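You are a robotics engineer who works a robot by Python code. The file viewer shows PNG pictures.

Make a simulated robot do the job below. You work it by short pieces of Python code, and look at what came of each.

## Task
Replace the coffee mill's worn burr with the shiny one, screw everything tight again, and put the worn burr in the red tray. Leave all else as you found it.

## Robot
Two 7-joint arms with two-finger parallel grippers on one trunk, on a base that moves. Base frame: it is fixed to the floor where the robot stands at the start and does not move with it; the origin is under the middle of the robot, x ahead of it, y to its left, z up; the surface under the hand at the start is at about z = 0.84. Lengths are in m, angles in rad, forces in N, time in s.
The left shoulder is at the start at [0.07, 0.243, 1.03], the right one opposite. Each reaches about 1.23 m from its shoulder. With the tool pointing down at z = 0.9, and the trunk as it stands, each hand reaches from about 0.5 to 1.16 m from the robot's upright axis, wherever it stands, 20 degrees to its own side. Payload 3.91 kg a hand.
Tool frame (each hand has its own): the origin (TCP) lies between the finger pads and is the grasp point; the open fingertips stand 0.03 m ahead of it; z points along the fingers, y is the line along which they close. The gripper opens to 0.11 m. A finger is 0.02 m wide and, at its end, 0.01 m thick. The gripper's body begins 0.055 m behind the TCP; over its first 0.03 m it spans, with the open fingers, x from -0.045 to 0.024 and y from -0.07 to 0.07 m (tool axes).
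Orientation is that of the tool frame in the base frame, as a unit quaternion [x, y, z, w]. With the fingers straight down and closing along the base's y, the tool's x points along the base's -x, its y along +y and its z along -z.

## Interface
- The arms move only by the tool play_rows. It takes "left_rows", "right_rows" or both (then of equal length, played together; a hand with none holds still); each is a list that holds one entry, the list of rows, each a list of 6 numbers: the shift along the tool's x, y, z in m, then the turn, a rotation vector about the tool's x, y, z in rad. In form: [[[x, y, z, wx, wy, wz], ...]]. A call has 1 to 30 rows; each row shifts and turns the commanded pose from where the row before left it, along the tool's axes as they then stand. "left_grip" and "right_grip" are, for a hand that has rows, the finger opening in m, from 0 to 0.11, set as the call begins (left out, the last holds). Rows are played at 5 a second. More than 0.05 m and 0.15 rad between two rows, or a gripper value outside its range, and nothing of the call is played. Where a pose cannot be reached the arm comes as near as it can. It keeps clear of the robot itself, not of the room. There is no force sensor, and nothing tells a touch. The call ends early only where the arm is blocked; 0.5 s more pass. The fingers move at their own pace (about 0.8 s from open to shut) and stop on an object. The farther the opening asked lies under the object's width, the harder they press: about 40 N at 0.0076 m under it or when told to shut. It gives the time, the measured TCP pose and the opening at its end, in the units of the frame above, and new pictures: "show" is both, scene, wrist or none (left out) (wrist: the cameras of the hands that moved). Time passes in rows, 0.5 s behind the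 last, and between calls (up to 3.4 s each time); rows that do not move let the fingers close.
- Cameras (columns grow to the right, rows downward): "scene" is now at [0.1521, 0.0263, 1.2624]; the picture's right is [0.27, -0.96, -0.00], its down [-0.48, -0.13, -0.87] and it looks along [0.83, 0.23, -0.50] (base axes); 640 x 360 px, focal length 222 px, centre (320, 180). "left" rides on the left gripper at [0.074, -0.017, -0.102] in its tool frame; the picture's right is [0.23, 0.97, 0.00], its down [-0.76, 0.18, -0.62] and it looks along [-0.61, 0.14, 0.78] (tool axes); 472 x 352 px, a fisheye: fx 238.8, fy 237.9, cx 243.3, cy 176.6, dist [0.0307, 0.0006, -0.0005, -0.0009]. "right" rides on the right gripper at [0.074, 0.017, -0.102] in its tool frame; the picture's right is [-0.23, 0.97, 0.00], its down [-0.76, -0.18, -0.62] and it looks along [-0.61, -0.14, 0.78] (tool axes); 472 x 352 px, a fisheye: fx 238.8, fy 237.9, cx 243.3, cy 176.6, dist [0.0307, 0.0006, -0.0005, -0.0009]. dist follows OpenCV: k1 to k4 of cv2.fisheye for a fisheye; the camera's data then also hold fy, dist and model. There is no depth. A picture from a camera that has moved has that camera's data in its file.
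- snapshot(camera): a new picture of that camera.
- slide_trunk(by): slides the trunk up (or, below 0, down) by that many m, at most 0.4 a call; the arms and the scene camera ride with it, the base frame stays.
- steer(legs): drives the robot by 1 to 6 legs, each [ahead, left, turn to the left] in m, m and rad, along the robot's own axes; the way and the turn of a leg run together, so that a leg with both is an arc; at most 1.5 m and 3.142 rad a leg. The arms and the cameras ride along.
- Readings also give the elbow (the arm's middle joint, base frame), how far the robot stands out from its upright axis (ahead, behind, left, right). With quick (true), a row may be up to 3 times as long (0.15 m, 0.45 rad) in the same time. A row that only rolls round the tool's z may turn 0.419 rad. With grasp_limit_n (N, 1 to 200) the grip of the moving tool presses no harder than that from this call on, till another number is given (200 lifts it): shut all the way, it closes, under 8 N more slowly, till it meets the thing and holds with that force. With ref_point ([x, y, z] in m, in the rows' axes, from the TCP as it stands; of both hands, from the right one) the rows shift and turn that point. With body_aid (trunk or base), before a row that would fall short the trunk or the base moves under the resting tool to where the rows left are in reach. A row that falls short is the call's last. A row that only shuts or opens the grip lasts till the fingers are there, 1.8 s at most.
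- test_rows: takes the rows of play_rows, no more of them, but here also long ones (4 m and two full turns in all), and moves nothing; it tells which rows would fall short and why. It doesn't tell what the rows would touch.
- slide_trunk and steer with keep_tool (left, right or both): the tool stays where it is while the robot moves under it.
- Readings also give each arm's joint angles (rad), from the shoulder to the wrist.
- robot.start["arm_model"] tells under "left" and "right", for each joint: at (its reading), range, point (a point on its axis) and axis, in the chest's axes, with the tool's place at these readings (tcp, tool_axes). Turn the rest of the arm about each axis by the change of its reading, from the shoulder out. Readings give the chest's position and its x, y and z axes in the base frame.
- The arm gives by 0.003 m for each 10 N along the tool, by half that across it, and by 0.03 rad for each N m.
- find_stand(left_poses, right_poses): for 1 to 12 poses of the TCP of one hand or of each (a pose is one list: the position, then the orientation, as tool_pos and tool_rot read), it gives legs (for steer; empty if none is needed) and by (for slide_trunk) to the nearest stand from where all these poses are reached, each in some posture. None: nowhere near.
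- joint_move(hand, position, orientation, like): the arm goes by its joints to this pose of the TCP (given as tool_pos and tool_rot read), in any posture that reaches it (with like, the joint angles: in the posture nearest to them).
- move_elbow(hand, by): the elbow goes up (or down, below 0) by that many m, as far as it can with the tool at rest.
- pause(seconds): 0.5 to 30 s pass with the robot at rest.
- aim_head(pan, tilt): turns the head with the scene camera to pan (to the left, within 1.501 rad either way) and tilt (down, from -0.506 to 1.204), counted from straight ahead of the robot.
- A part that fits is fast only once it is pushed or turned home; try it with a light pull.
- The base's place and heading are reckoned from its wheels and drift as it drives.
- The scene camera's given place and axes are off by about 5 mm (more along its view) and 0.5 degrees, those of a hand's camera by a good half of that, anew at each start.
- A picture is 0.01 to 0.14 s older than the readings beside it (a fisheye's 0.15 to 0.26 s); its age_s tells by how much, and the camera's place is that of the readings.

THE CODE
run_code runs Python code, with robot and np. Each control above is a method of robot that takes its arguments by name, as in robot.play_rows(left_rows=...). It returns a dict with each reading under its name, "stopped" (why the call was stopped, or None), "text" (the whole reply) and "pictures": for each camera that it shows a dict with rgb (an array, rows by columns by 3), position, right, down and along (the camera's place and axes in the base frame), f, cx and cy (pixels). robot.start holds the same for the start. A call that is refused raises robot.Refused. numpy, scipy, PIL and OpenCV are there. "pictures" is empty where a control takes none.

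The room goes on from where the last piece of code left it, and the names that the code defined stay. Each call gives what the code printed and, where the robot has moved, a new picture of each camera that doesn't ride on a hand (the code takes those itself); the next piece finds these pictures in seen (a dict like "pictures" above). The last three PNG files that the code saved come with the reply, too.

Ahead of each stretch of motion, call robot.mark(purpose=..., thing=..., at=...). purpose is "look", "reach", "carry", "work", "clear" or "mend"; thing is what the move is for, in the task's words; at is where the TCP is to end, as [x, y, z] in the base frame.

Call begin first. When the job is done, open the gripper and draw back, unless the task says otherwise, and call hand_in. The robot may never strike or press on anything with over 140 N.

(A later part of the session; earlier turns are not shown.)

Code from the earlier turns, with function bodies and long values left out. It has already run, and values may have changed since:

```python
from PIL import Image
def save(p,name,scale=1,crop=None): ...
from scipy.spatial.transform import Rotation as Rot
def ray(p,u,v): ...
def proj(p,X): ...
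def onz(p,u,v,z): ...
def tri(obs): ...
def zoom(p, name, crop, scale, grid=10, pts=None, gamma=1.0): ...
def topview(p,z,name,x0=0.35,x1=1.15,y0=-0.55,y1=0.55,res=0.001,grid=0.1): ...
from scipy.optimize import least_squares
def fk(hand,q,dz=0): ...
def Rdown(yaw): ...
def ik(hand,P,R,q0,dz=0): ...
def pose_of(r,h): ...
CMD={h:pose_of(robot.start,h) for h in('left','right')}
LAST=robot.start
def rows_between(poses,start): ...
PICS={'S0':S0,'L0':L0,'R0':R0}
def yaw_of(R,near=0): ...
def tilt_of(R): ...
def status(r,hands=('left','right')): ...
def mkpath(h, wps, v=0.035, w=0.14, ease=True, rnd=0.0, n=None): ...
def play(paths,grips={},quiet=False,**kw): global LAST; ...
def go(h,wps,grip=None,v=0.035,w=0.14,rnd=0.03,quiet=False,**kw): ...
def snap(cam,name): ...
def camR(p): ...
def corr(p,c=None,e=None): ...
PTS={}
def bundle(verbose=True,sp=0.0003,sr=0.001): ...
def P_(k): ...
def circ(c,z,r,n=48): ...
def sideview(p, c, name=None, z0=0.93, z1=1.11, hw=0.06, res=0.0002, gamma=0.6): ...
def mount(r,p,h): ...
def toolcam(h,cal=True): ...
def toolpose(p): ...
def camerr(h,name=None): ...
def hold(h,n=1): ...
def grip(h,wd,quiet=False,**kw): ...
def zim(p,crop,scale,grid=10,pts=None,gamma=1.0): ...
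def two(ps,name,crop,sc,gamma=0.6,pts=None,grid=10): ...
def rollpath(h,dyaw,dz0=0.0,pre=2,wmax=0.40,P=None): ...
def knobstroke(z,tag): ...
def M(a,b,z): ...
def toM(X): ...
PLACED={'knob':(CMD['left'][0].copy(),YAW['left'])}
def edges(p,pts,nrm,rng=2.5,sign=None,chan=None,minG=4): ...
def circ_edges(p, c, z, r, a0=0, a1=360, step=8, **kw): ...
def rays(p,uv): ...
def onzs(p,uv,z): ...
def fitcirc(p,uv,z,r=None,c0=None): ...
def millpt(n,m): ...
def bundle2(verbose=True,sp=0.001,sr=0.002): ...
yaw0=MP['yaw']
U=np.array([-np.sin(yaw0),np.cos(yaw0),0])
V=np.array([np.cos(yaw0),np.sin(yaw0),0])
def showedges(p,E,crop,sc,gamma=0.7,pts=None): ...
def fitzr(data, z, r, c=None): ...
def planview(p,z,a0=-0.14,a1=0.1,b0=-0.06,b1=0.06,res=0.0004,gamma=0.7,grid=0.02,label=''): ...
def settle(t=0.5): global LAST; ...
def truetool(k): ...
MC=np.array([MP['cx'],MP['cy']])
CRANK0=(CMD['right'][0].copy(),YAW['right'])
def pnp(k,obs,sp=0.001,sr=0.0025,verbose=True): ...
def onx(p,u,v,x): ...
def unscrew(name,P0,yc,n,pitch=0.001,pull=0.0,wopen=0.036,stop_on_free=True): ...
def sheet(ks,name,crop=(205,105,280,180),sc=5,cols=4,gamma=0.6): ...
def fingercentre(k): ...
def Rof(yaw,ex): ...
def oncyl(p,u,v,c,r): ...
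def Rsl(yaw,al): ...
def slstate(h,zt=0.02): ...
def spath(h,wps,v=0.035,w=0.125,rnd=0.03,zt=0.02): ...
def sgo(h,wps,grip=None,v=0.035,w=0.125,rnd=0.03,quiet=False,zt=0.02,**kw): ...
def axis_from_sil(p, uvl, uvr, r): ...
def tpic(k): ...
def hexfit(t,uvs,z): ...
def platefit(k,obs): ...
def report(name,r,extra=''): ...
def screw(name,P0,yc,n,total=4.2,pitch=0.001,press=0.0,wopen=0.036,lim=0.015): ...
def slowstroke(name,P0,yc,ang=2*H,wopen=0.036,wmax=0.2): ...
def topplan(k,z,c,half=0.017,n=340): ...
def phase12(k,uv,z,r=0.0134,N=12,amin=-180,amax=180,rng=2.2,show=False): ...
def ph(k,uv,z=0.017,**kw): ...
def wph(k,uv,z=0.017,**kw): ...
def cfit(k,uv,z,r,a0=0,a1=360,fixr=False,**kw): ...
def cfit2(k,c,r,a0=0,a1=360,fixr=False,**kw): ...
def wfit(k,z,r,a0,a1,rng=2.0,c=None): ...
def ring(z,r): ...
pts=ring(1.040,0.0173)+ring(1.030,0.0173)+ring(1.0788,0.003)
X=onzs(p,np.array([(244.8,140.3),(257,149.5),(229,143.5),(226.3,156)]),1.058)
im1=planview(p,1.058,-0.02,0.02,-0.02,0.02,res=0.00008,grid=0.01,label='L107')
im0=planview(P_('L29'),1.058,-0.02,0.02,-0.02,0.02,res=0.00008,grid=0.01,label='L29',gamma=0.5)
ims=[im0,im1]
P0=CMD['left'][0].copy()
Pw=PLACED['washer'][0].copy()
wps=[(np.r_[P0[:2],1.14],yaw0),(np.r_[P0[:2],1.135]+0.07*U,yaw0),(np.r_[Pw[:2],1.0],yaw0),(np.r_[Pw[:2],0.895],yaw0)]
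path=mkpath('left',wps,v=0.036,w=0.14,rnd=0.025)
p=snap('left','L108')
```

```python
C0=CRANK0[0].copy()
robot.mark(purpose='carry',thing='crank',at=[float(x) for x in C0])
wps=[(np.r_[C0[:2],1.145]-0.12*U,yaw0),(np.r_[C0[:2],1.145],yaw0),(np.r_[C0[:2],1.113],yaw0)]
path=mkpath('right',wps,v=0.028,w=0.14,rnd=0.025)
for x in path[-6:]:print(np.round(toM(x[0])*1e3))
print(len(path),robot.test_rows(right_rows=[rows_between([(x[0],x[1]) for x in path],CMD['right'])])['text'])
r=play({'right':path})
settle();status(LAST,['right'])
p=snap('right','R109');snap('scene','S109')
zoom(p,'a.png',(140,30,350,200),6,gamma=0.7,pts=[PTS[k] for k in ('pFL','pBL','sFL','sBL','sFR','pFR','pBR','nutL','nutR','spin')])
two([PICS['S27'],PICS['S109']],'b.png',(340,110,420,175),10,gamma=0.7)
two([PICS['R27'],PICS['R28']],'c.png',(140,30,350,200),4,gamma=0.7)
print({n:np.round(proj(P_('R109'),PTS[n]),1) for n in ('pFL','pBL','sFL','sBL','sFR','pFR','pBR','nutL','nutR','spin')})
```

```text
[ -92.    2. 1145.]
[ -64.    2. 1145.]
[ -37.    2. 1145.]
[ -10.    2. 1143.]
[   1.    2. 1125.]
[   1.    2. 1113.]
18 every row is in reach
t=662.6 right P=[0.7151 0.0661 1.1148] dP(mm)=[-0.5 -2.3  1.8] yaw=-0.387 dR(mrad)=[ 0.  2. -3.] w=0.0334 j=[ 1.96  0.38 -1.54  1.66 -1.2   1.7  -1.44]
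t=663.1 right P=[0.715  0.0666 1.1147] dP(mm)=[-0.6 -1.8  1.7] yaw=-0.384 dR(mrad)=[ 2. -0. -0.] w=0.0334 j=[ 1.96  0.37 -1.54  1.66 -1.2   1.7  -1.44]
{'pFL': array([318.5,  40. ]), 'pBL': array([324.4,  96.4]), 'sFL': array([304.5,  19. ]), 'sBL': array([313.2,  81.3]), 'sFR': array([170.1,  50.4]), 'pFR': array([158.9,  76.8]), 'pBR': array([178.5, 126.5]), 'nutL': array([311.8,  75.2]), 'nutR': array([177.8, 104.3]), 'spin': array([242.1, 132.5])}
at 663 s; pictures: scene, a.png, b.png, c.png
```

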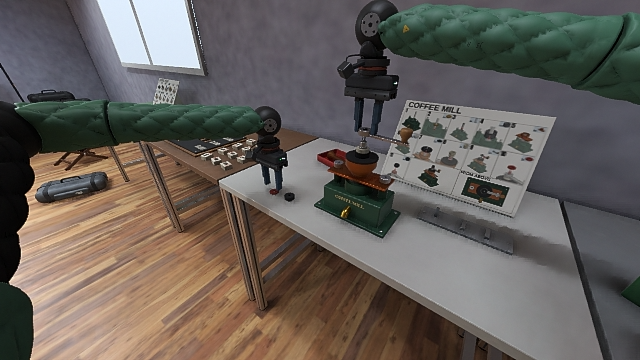

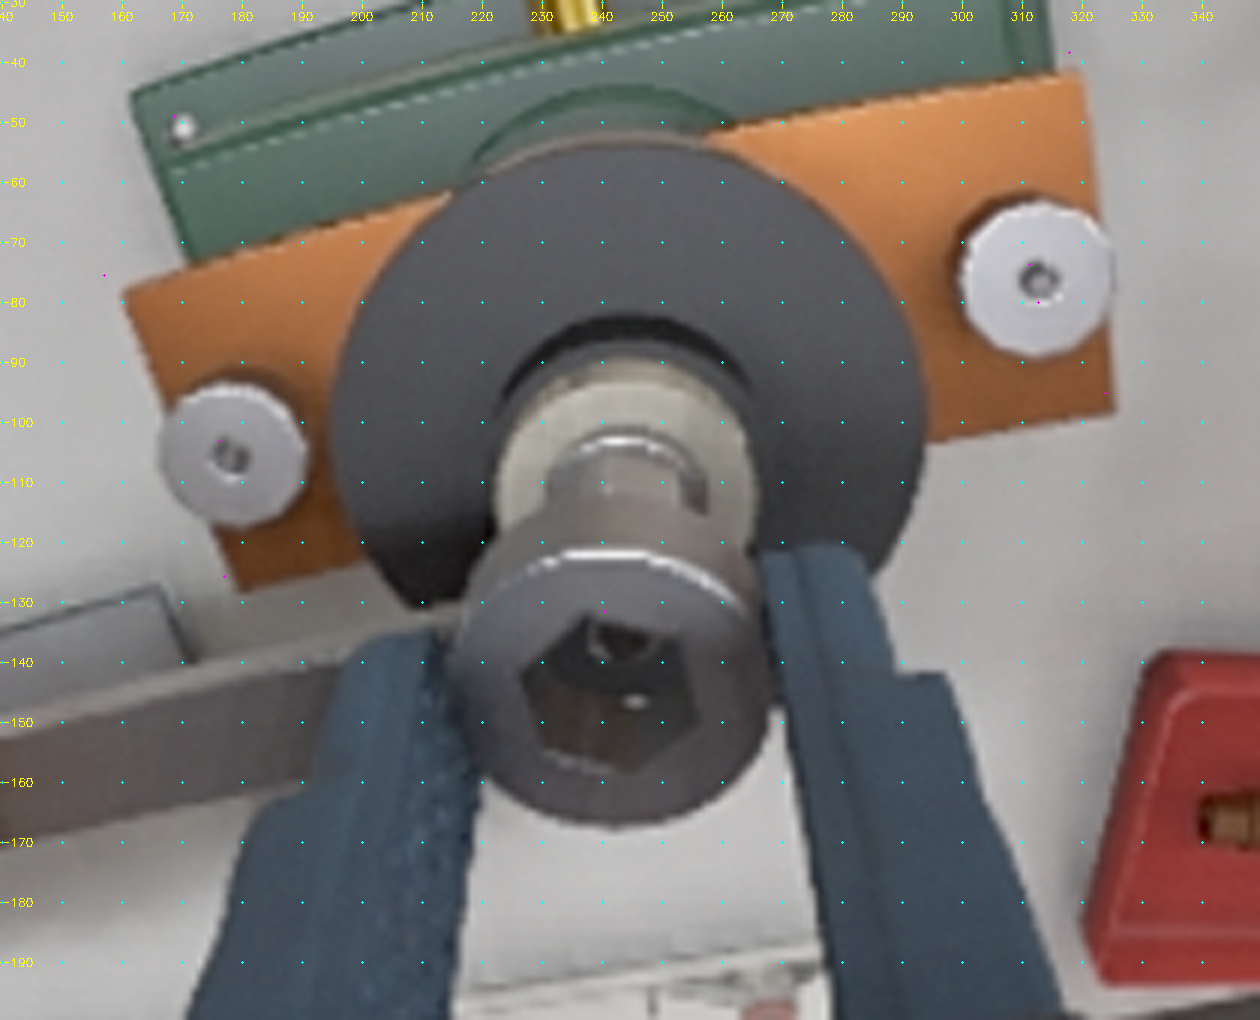

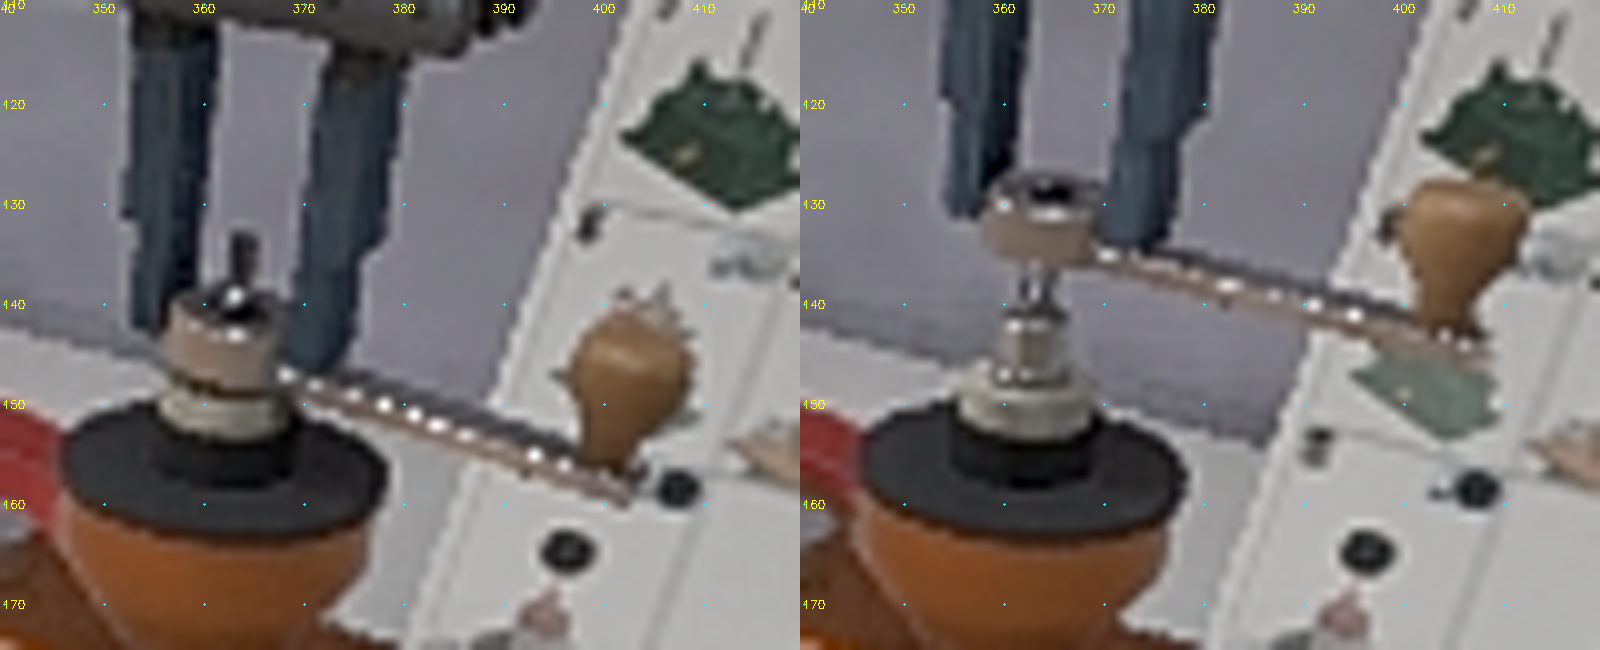

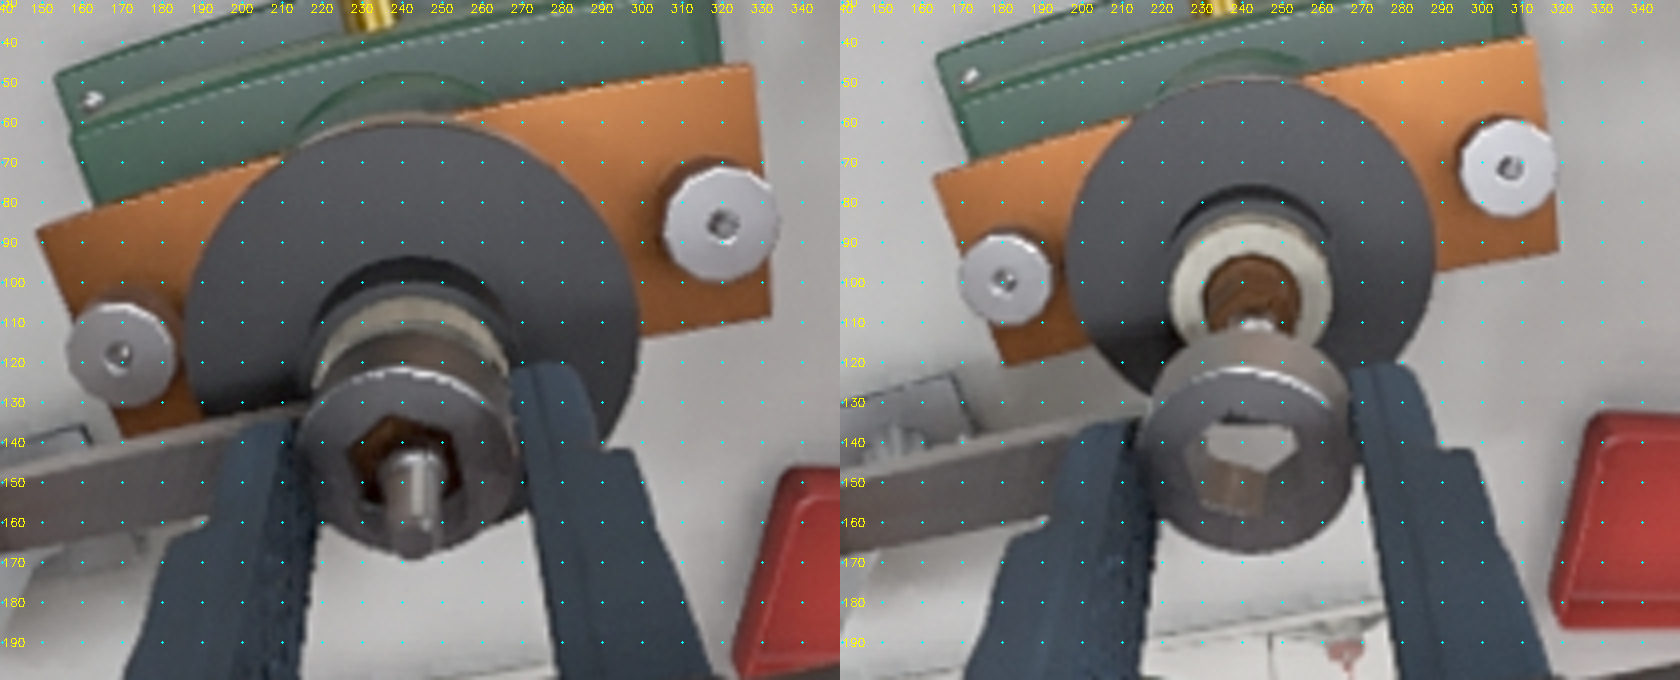

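```python
pnp('R27',{'nutR':(169.6,117.5),'nutL':(320.3,85.5),'pFR':(148.7,86.5),'pFL':(327.5,45),'pBL':(332.7,108.5),'sFR':(163.2,54.2)})
pnp('R109',{'nutR':(178.2,105.7),'nutL':(312.7,76.2),'pFR':(160,78),'pFL':(320,41.2),'pBL':(325.8,98.5),'pBR':(179.8,128.5),'sFR':(170.3,51)})
two([PICS['R27'],PICS['R28'],PICS['R109']],'a.png',(60,120,160,230),6,gamma=0.7)
two([PICS['R27'],PICS['R107'],PICS['R109']],'b.png',(210,108,272,172),9,gamma=0.6)
for k in ('R27','R28','R107','R109'):
    print(k,cfit(k,(241,145),0.022,0.0168,130,230,rng=2,fixr=True))
```

```text
R27 res [0.3 0.2 0.1 0.5 0.6 0.1] err [ 0.8 -0.1  1.6 -0.4  0.8 -0.1]
  tool [0.7147 0.0684 1.0828] mill [   0.9    1.3 1082.8] minus cmd [ -0.8  -0.  -30.2] zaxis(a,b) [0.8 6. ] yaw -0.3825
R109 res [0.5 0.5 0.4 0.3 0.8 0.8 0.5] err [-0.8 -1.5  0.5  1.3 -1.1 -0.2]
  tool [0.7152 0.0674 1.1135] mill [   0.1    2.1 1113.5] minus cmd [-0.4 -1.   0.5] zaxis(a,b) [-4.3 -1.6] yaw -0.3857
R27 (array([ 1.03, -1.15, 22.  ]), 16.8, np.float64(0.38), 20)
R28 (array([ 1.21, -1.21, 22.  ]), 16.8, np.float64(0.12), 20)
R107 (array([ 1.64, -1.24, 22.  ]), 16.8, np.float64(0.1), 20)
R109 (array([ 1.61, -1.28, 22.  ]), 16.8, np.float64(0.08), 20)
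at 663 s; pictures: a.png, b.png
```

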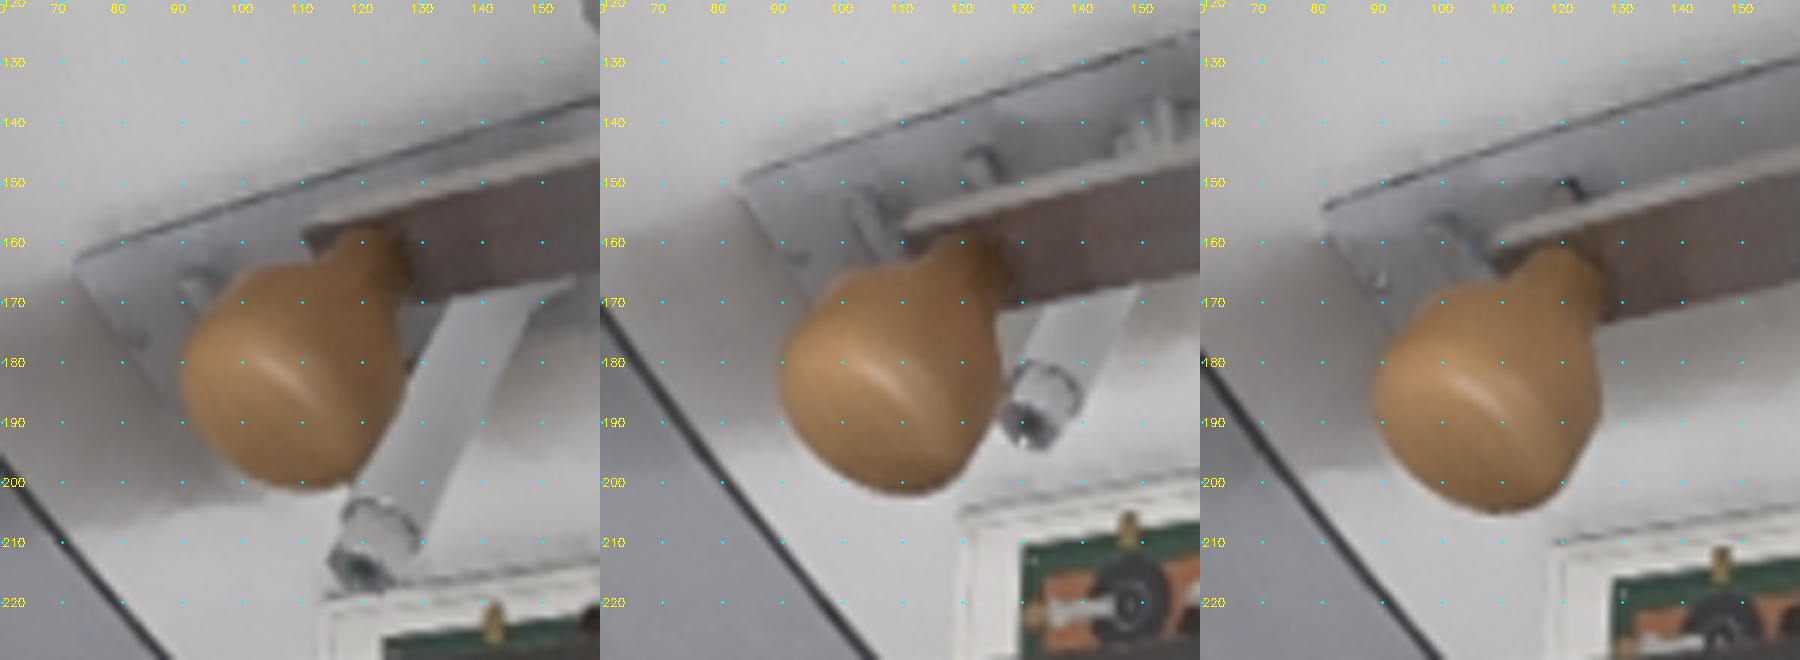

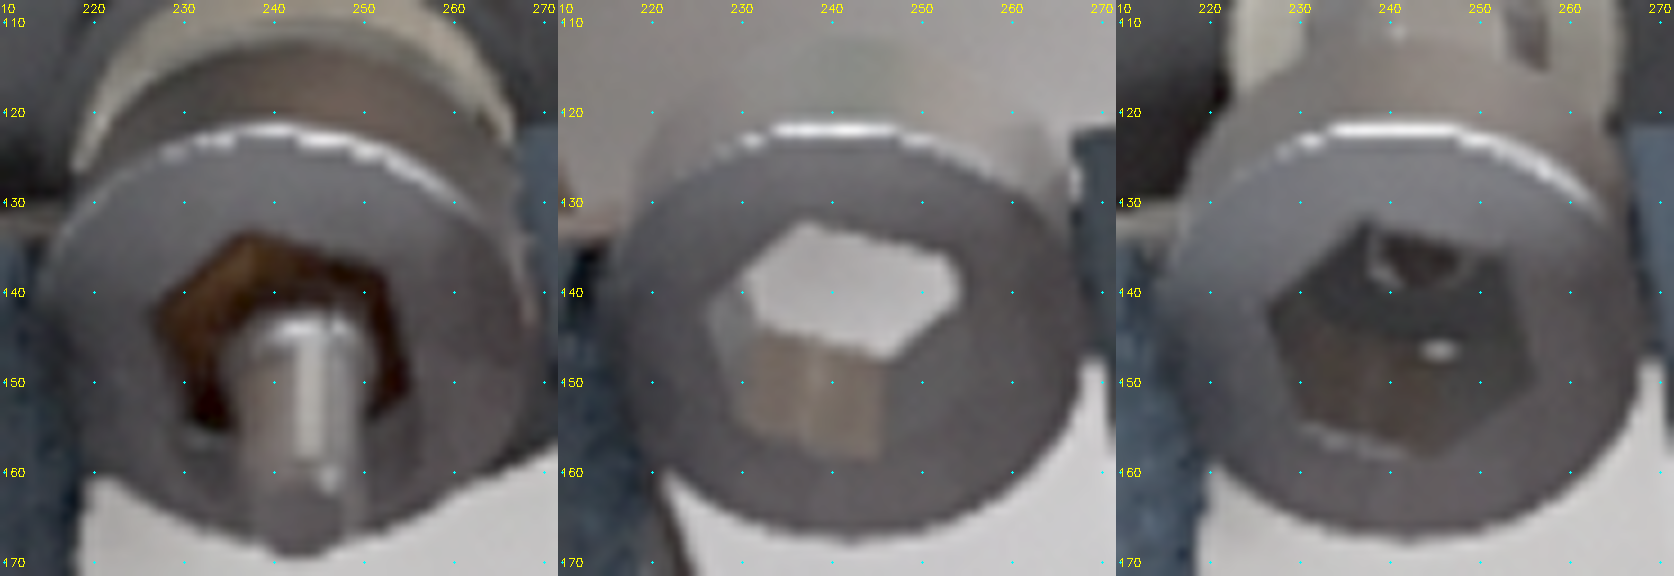

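```python
import cv2
def flow(k0,k1,uv,h=7):
    a=cv2.cvtColor(np.array(PICS[k0]['rgb']),cv2.COLOR_RGB2GRAY);b=cv2.cvtColor(np.array(PICS[k1]['rgb']),cv2.COLOR_RGB2GRAY)
    q,st,e=cv2.calcOpticalFlowPyrLK(a,b,np.float32([uv]).reshape(-1,1,2),None,winSize=(2*h+1,2*h+1),maxLevel=1);return q.ravel()
t=toolcam('right')
# crank points in the tool frame (R27): hub top z=0.0225; arm top ~0.0365
obs=[]
for uv0,uv1,z in (((110.3,158.7),(106.4,162.6),0.0365),((112,155.4),(108,159.0),0.0405),((237.5,133.2),(237.3,131.8),0.0225),((226,143),(226,142.3),0.0225),((252.3,137.5),(252.8,135.8),0.0225),((107.3,182),(106.3,185.5),-0.010)):
    X=onz(t,*uv0,z);obs.append((X,np.array(uv1)));print(np.round(X*1e3,1))
c=np.array([0.001,-0.0012,0.026])
def f(x):
    Rm=Rot.from_rotvec(x[:3]).as_matrix()
    return np.r_[np.ravel([proj(t,c+Rm@(X-c)+x[3:])-uv for X,uv in obs]),x[3:]/0.002]
s=least_squares(f,np.zeros(6),x_scale=[.01]*3+[.001]*3);print(np.degrees(s.x[:3]).round(2),(s.x[3:]*1e3).round(2),s.fun.round(1))
Image.fromarray(np.vstack([np.hstack([planview2 for planview2 in []] or [zim(PICS[k],(345,112,420,165),11,gamma=0.7) for k in ('S28','S109')])])).save('a.png')
# side view on the plane through the mill's long axis
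def uside(k,z0=1.03,z1=1.15,res=0.0002):
    p=P_(k);A,Zz=np.meshgrid(np.arange(0.03,-0.13,-res),np.arange(z1,z0,-res))
    P=np.r_[MC,0]+A[...,None]*U+Zz[...,None]*np.array([0,0,1.]);uv=proj(p,P).astype(np.float32)
    im=cv2.remap((255*(np.array(p['rgb'])/255)**0.7).astype(np.uint8),uv[...,0],uv[...,1],cv2.INTER_CUBIC)
    for z in np.arange(z0+0.01,z1,0.01):
        y=int(round((z1-z)/res));cv2.putText(im,'%.2f'%z,(2,y+4),0,0.4,(255,255,0),1)
        for x in range(0,im.shape[1],50):cv2.circle(im,(x,y),1,(0,255,255),-1)
    return im
Image.fromarray(np.vstack([np.hstack([uside('S27'),uside('S28')]),np.hstack([uside('S109'),uside('S26')])])).save('b.png')
```

```text
[   7.7 -105.5   36.5]
[   8.2 -105.6   40.5]
[10.4 -1.9 22.5]
[  5.4 -10.4  22.5]
[ 5.5  6.1 22.5]
[ 16.2 -76.5 -10. ]
[ 3.14  0.14 -0.19] [ 0.96  0.12 -0.2 ] [ 0.  -0.1 -0.   0.1  0.3  0.1  0.  -0.1 -0.4  0.1  0.1 -0.1  0.5  0.1 -0.1]
at 663 s; pictures: a.png, b.png
```

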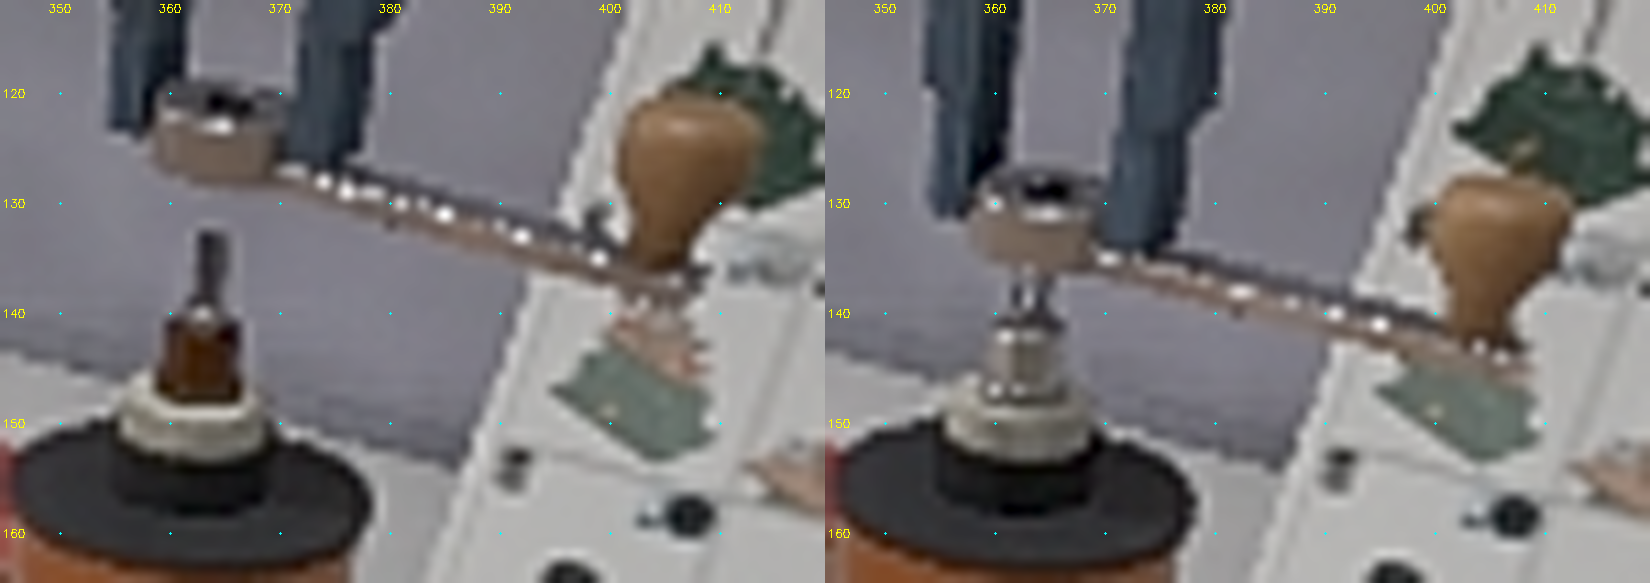

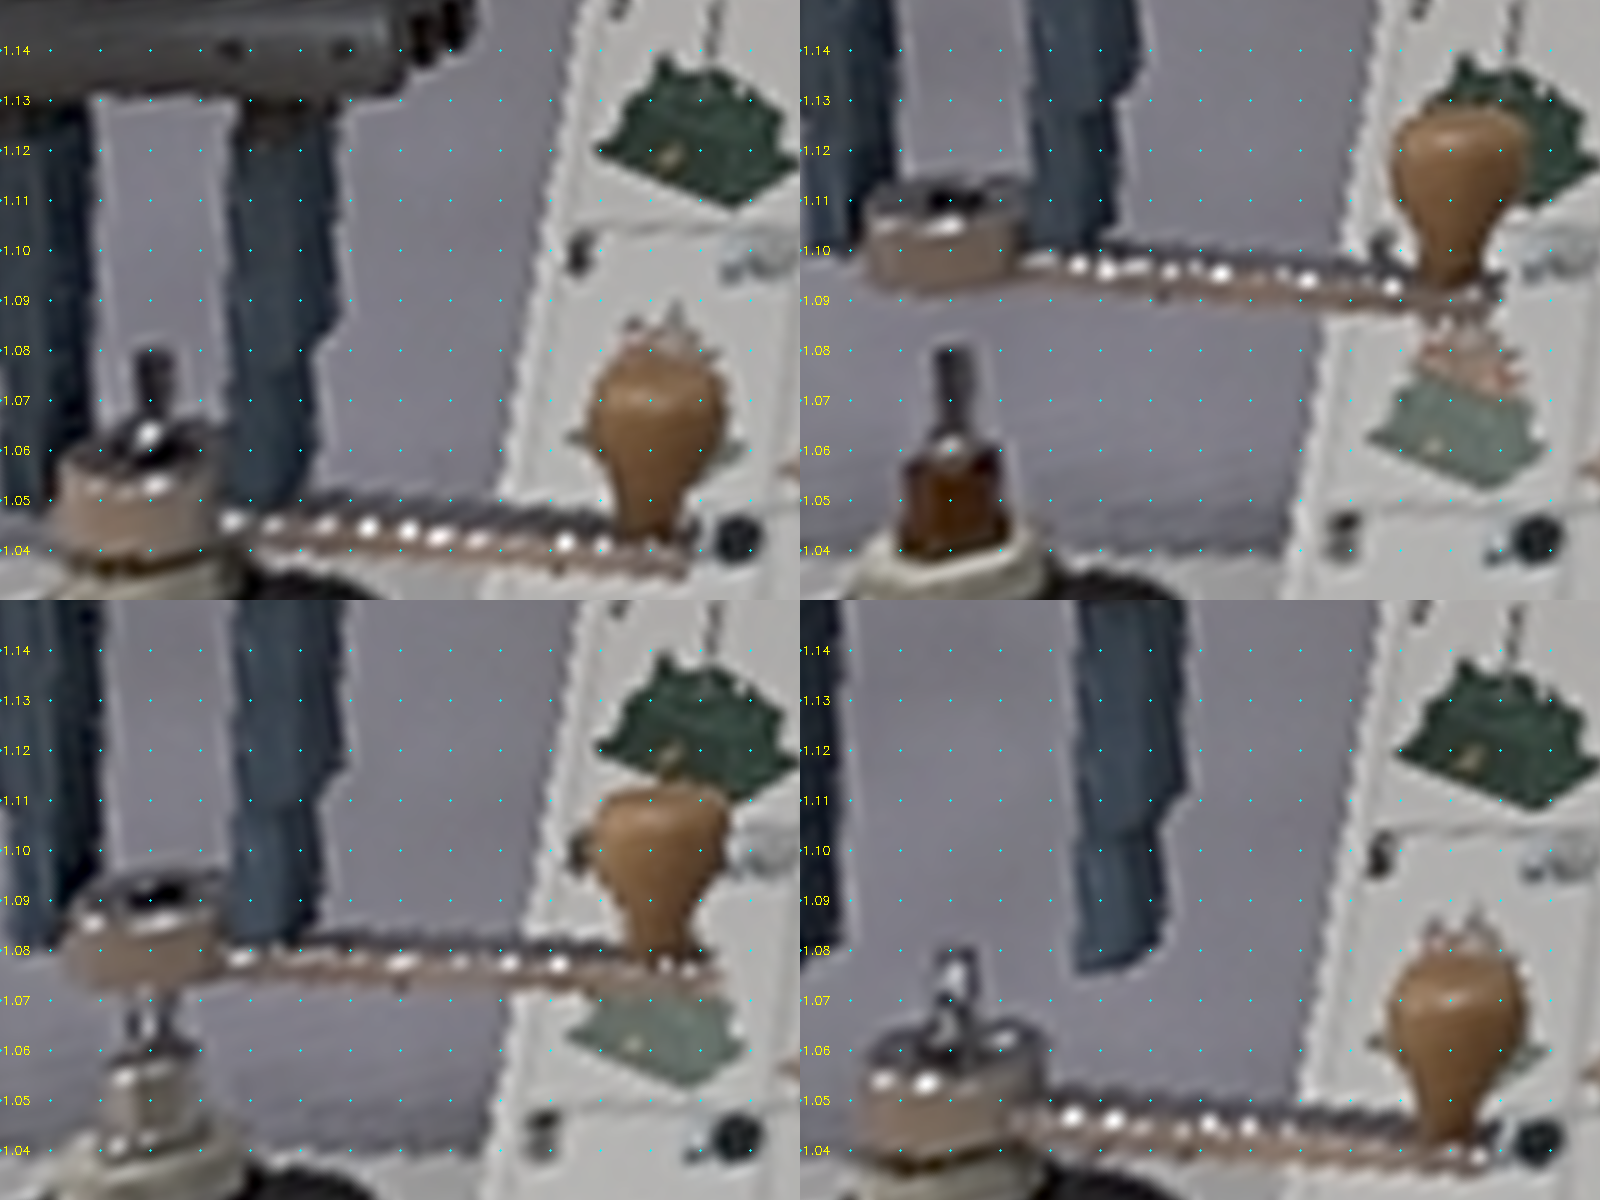

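```python
t=toolcam('right');P,R=truetool('R109')
top=np.array([(237.3,131.8),(226,142.3),(252.8,135.8),(256,149.5),(245,158.8),(229.5,155.5)])
for z in (0.021,0.0225,0.024):
    c,rr,ang=hexfit(t,top,z);print(z,c,rr,ang,np.round(toM(P+R@np.r_[c/1e3,z])*1e3,1))
bot=np.array([(232,144.2),(246,147.5),(254.5,141)])
for z in (0.036,0.038,0.040):
    X=onzs(t,bot,z);c=X[0]+X[2]-X[1];print(z,np.round(X[:,:2]*1e3,1).tolist(),np.round(c*1e3,1),np.round(np.linalg.norm(X[0]-X[2])/np.sqrt(3)*1e3,2),np.round(toM(P+R@c)*1e3,1))
print('spindle tip',np.round(toM(onz(P_('R109'),243,134.3,1.0788))*1e3,1))
print(wfit('R109',1.016,0.044,35,90),wfit('R109',1.016,0.044,-110,110),wfit('R109',1.040,0.0173,-100,100))
P7,R7=truetool('R27');print('R27 socket',np.round(toM(P7+R7@np.array([0.0008,-0.0019,0.0225]))*1e3,1),'tip',np.round(toM(onz(P_('R27'),242.5,165,1.0788))*1e3,1))
```

```text
0.021 [ 2.1561 -1.6205] 9.803577569580426 -0.8754523189656247 [  -1.6   -0.1 1092.5]
0.0225 [ 1.2871 -1.8411] 9.92098469205288 -0.8754523189656401 [  -1.8    0.8 1091. ]
0.024 [ 0.418  -2.0617] 10.03839181452533 -0.8754523189656239 [  -2.1    1.6 1089.5]
0.036 [[-3.8, -9.5], [-8.6, -0.9], [-4.9, 5.9]] [-0.1 -2.8 36. ] 8.91 [  -2.9    2.1 1077.5]
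0.038 [[-5.0, -9.9], [-9.8, -1.1], [-6.0, 5.7]] [-1.2 -3.1 38. ] 9.03 [  -3.1    3.2 1075.5]
0.04 [[-6.1, -10.3], [-11.0, -1.4], [-7.1, 5.6]] [-2.2 -3.4 40. ] 9.16 [  -3.4    4.3 1073.5]
spindle tip [  -0.4   -0.5 1078.8]
(array([   1.62,    3.05, 1016.  ]), np.float64(46.62), np.float64(0.13), 13) (array([   0.04,    1.04, 1016.  ]), np.float64(44.49), np.float64(0.38), 54) (array([  -0.22,    1.02, 1040.  ]), np.float64(17.41), np.float64(0.48), 41)
R27 socket [  -1.     0.6 1060.2] tip [  -0.4    1.6 1078.8]
at 663 s; pictures: none, as the robot has not moved
```

```python
dc=0.0019*U-0.0006*V
r=go('right',[(np.r_[C0[:2],1.1015]+dc,yaw0)],v=0.004)
settle();status(LAST,['right'])
p=snap('right','R110');snap('scene','S110')
two([PICS['R110']],'a.png',(210,100,275,172),14,gamma=0.5)
two([PICS['R110']],'b.png',(140,30,350,200),6,gamma=0.7)
Image.fromarray(uside('S110')).save('c.png')
```

```text
t=664.6 right P=[0.7144 0.069  1.1031] dP(mm)=[-1.3 -1.4  1.6] yaw=-0.384 dR(mrad)=[ 2. -0. -0.] w=0.0334 j=[ 1.95  0.37 -1.54  1.67 -1.21  1.7  -1.43]
t=665.1 right P=[0.7145 0.0689 1.1031] dP(mm)=[-1.2 -1.5  1.6] yaw=-0.384 dR(mrad)=[ 2. -0. -0.] w=0.0334 j=[ 1.95  0.37 -1.54  1.67 -1.21  1.7  -1.43]
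at 665 s; pictures: scene, a.png, b.png, c.png
```

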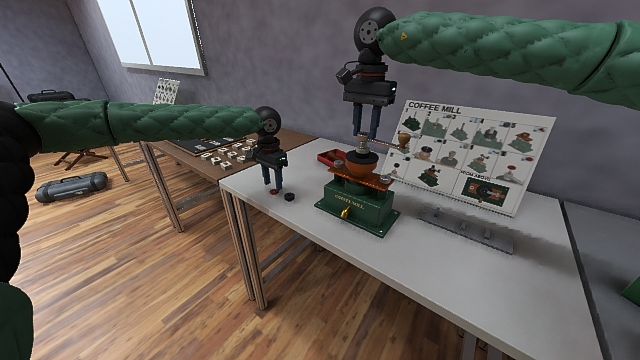

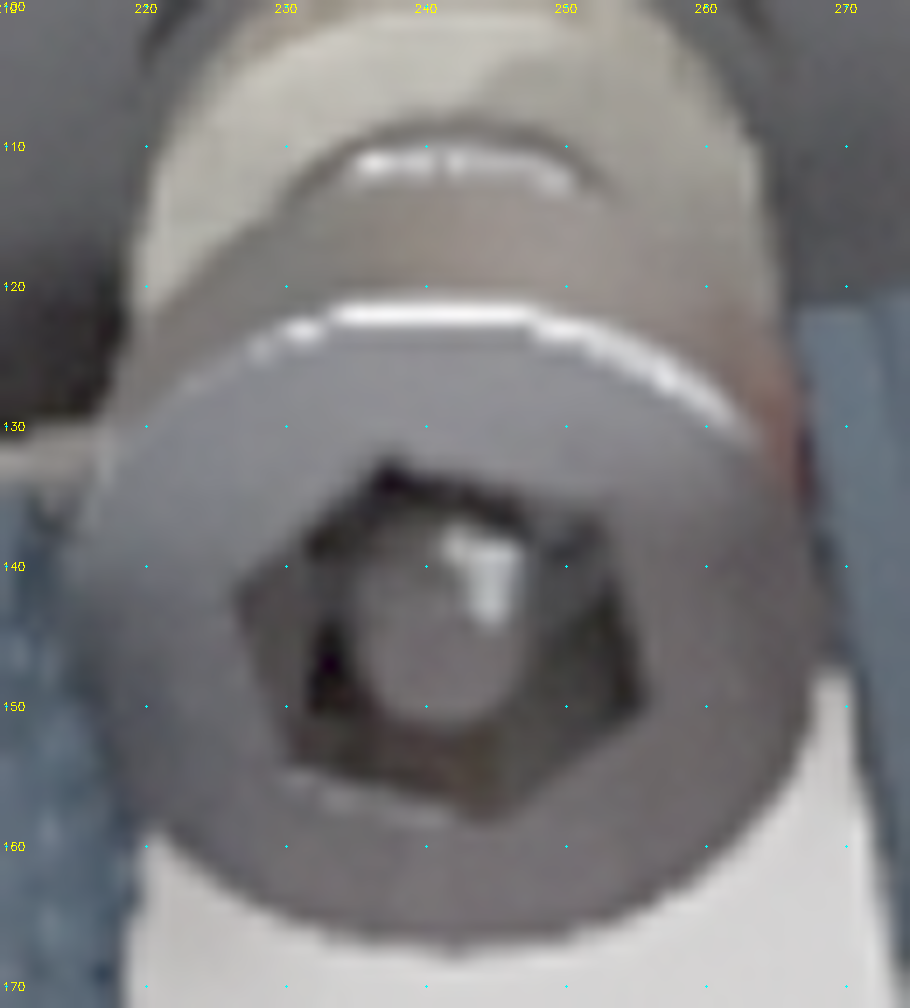

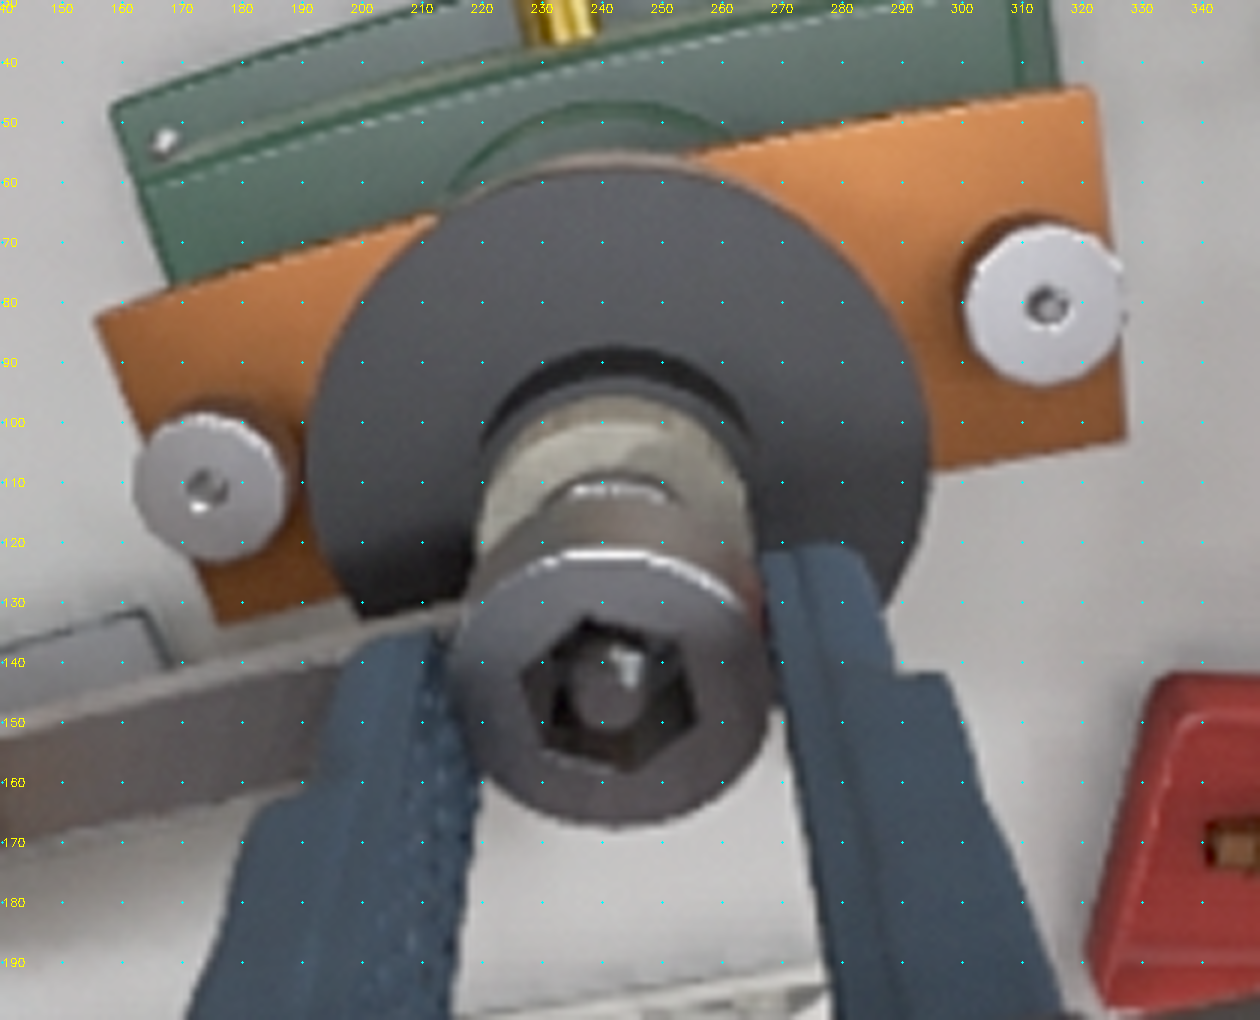

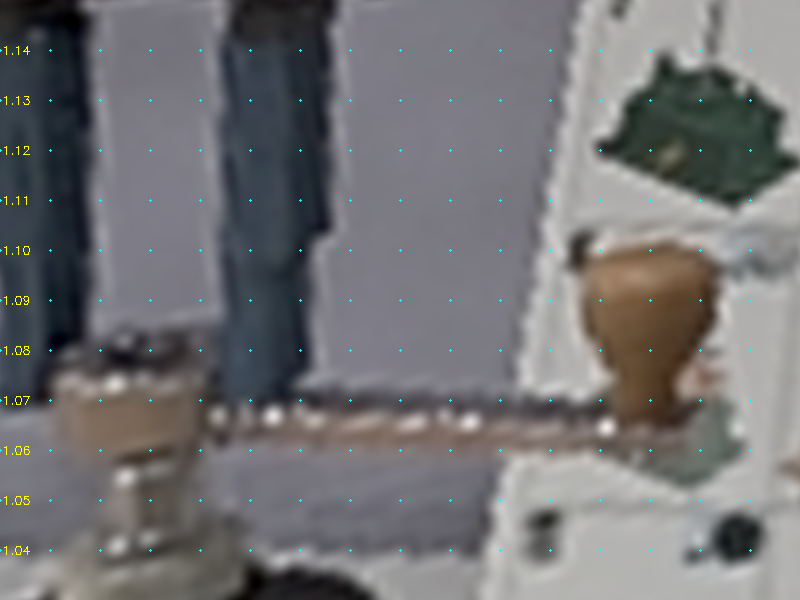

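```python
pnp('R110',{'nutR':(174.2,111),'nutL':(314.2,80.4),'pFR':(155.4,82.3),'pFL':(321.8,43.7),'pBL':(327.7,103),'pBR':(176,134.2),'sFR':(167.2,53.2)})
P,R=truetool('R110')
for z in (0.021,0.0225,0.024):
    c,rr,ang=hexfit(t,top,z);print(z,np.round(toM(P+R@np.r_[c/1e3,z])*1e3,1),np.round(toM(P+R@np.r_[c/1e3,z+0.016])*1e3,1), cfit('R110',(241,145),z,0.0168,60,300,rng=2))
print('tip',np.round(toM(onz(P_('R110'),241,146.7,1.0788))*1e3,1))
print(wfit('R110',1.016,0.044,-110,110),wfit('R110',1.040,0.0173,-90,90))
```

```text
R110 res [0.6 0.6 0.4 0.2 0.8 0.7 0.4] err [ 0.1 -1.3  1.3  1.1  0.2  0.2]
  tool [0.7148 0.069  1.1015] mill [   1.4    1.1 1101.5] minus cmd [-1.  -1.4  0. ] zaxis(a,b) [-1.8 -1.1] yaw -0.3851
0.021 [  -0.2   -1.1 1080.5] [  -0.2   -1.1 1064.5] (array([ 2.75, -1.  , 21.  ]), np.float64(17.15), np.float64(0.29), 48)
0.0225 [  -0.4   -0.2 1079. ] [  -0.5   -0.2 1063. ] (array([ 1.84, -1.27, 22.5 ]), np.float64(17.3), np.float64(0.26), 46)
0.024 [  -0.7    0.6 1077.5] [  -0.7    0.6 1061.5] (array([ 0.91, -1.55, 24.  ]), np.float64(17.44), np.float64(0.22), 43)
tip [  -0.7    0.5 1078.8]
(array([  -0.07,    0.92, 1016.  ]), np.float64(44.4), np.float64(0.36), 55) (array([  -0.42,    1.3 , 1040.  ]), np.float64(17.62), np.float64(0.51), 41)
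at 665 s; pictures: none, as the robot has not moved
```

```python
dc=dc+0.0006*V
r=go('right',[(np.r_[C0[:2],1.0915]+dc,yaw0)],v=0.003)
p=snap('right','R111')
two([PICS['R110'],PICS['R111']],'a.png',(200,95,285,180),9,gamma=0.5)
```

```text
t=666.2 right P=[0.7159 0.069  1.0971] dP(mm)=[-0.4 -1.2  5.6] yaw=-0.384 dR(mrad)=[ 2. -0. -0.] w=0.0334 j=[ 1.94  0.38 -1.54  1.67 -1.22  1.69 -1.43]
at 666 s; pictures: scene, a.png
```

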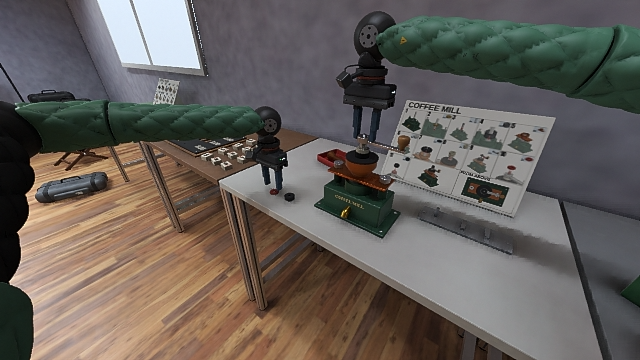

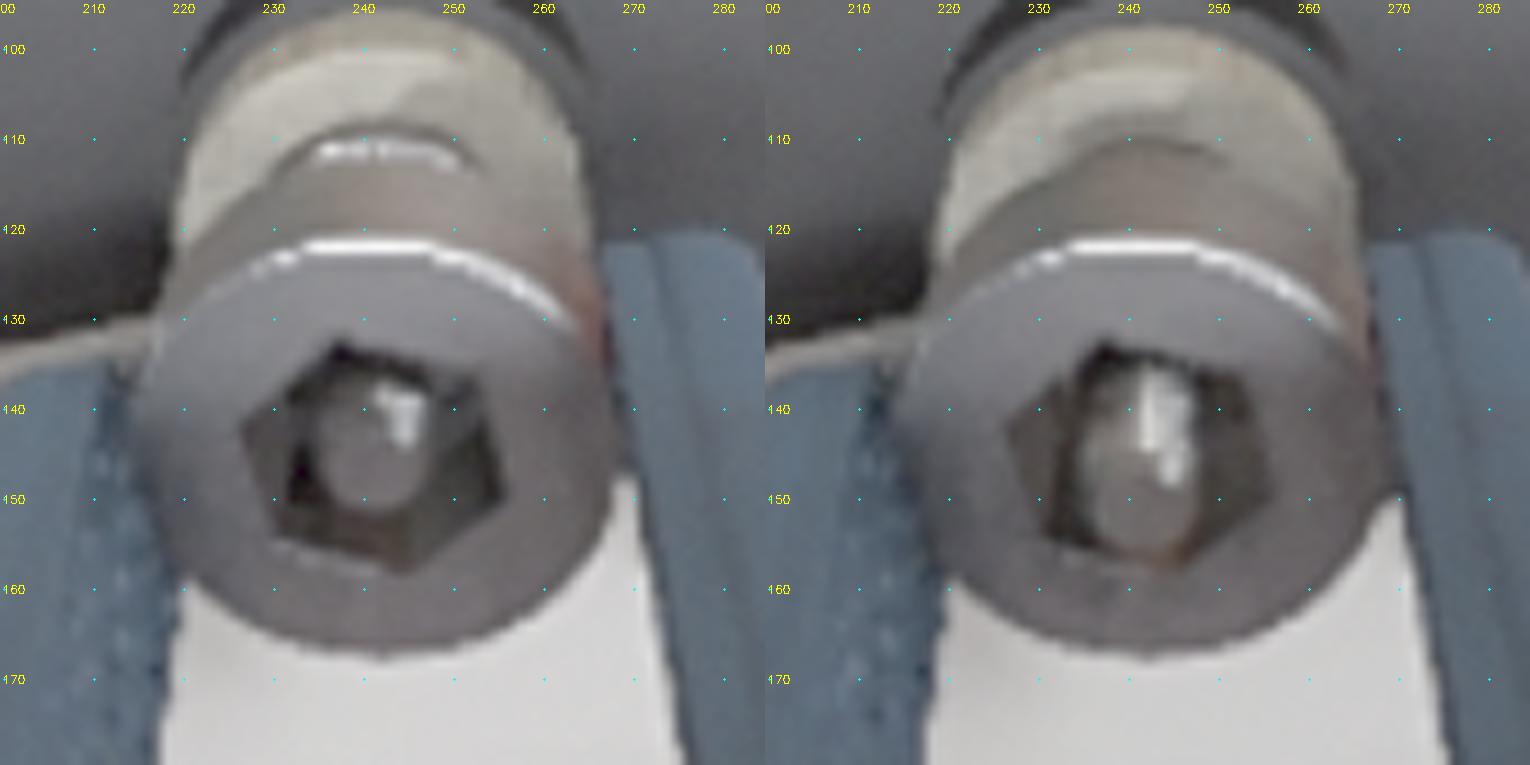

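```python
settle();status(LAST,['right'])
p=snap('right','R112');snap('scene','S112')
two([PICS['R112']],'a.png',(210,100,275,172),14,gamma=0.5)
two([PICS['R112']],'b.png',(140,30,350,200),6,gamma=0.7)
Image.fromarray(uside('S112')).save('c.png')
```

```text
t=666.7 right P=[0.7161 0.069  1.0971] dP(mm)=[-0.2 -1.2  5.6] yaw=-0.387 dR(mrad)=[-1.  4. -3.] w=0.0334 j=[ 1.94  0.37 -1.54  1.67 -1.21  1.69 -1.43]
at 667 s; pictures: scene, a.png, b.png, c.png
```

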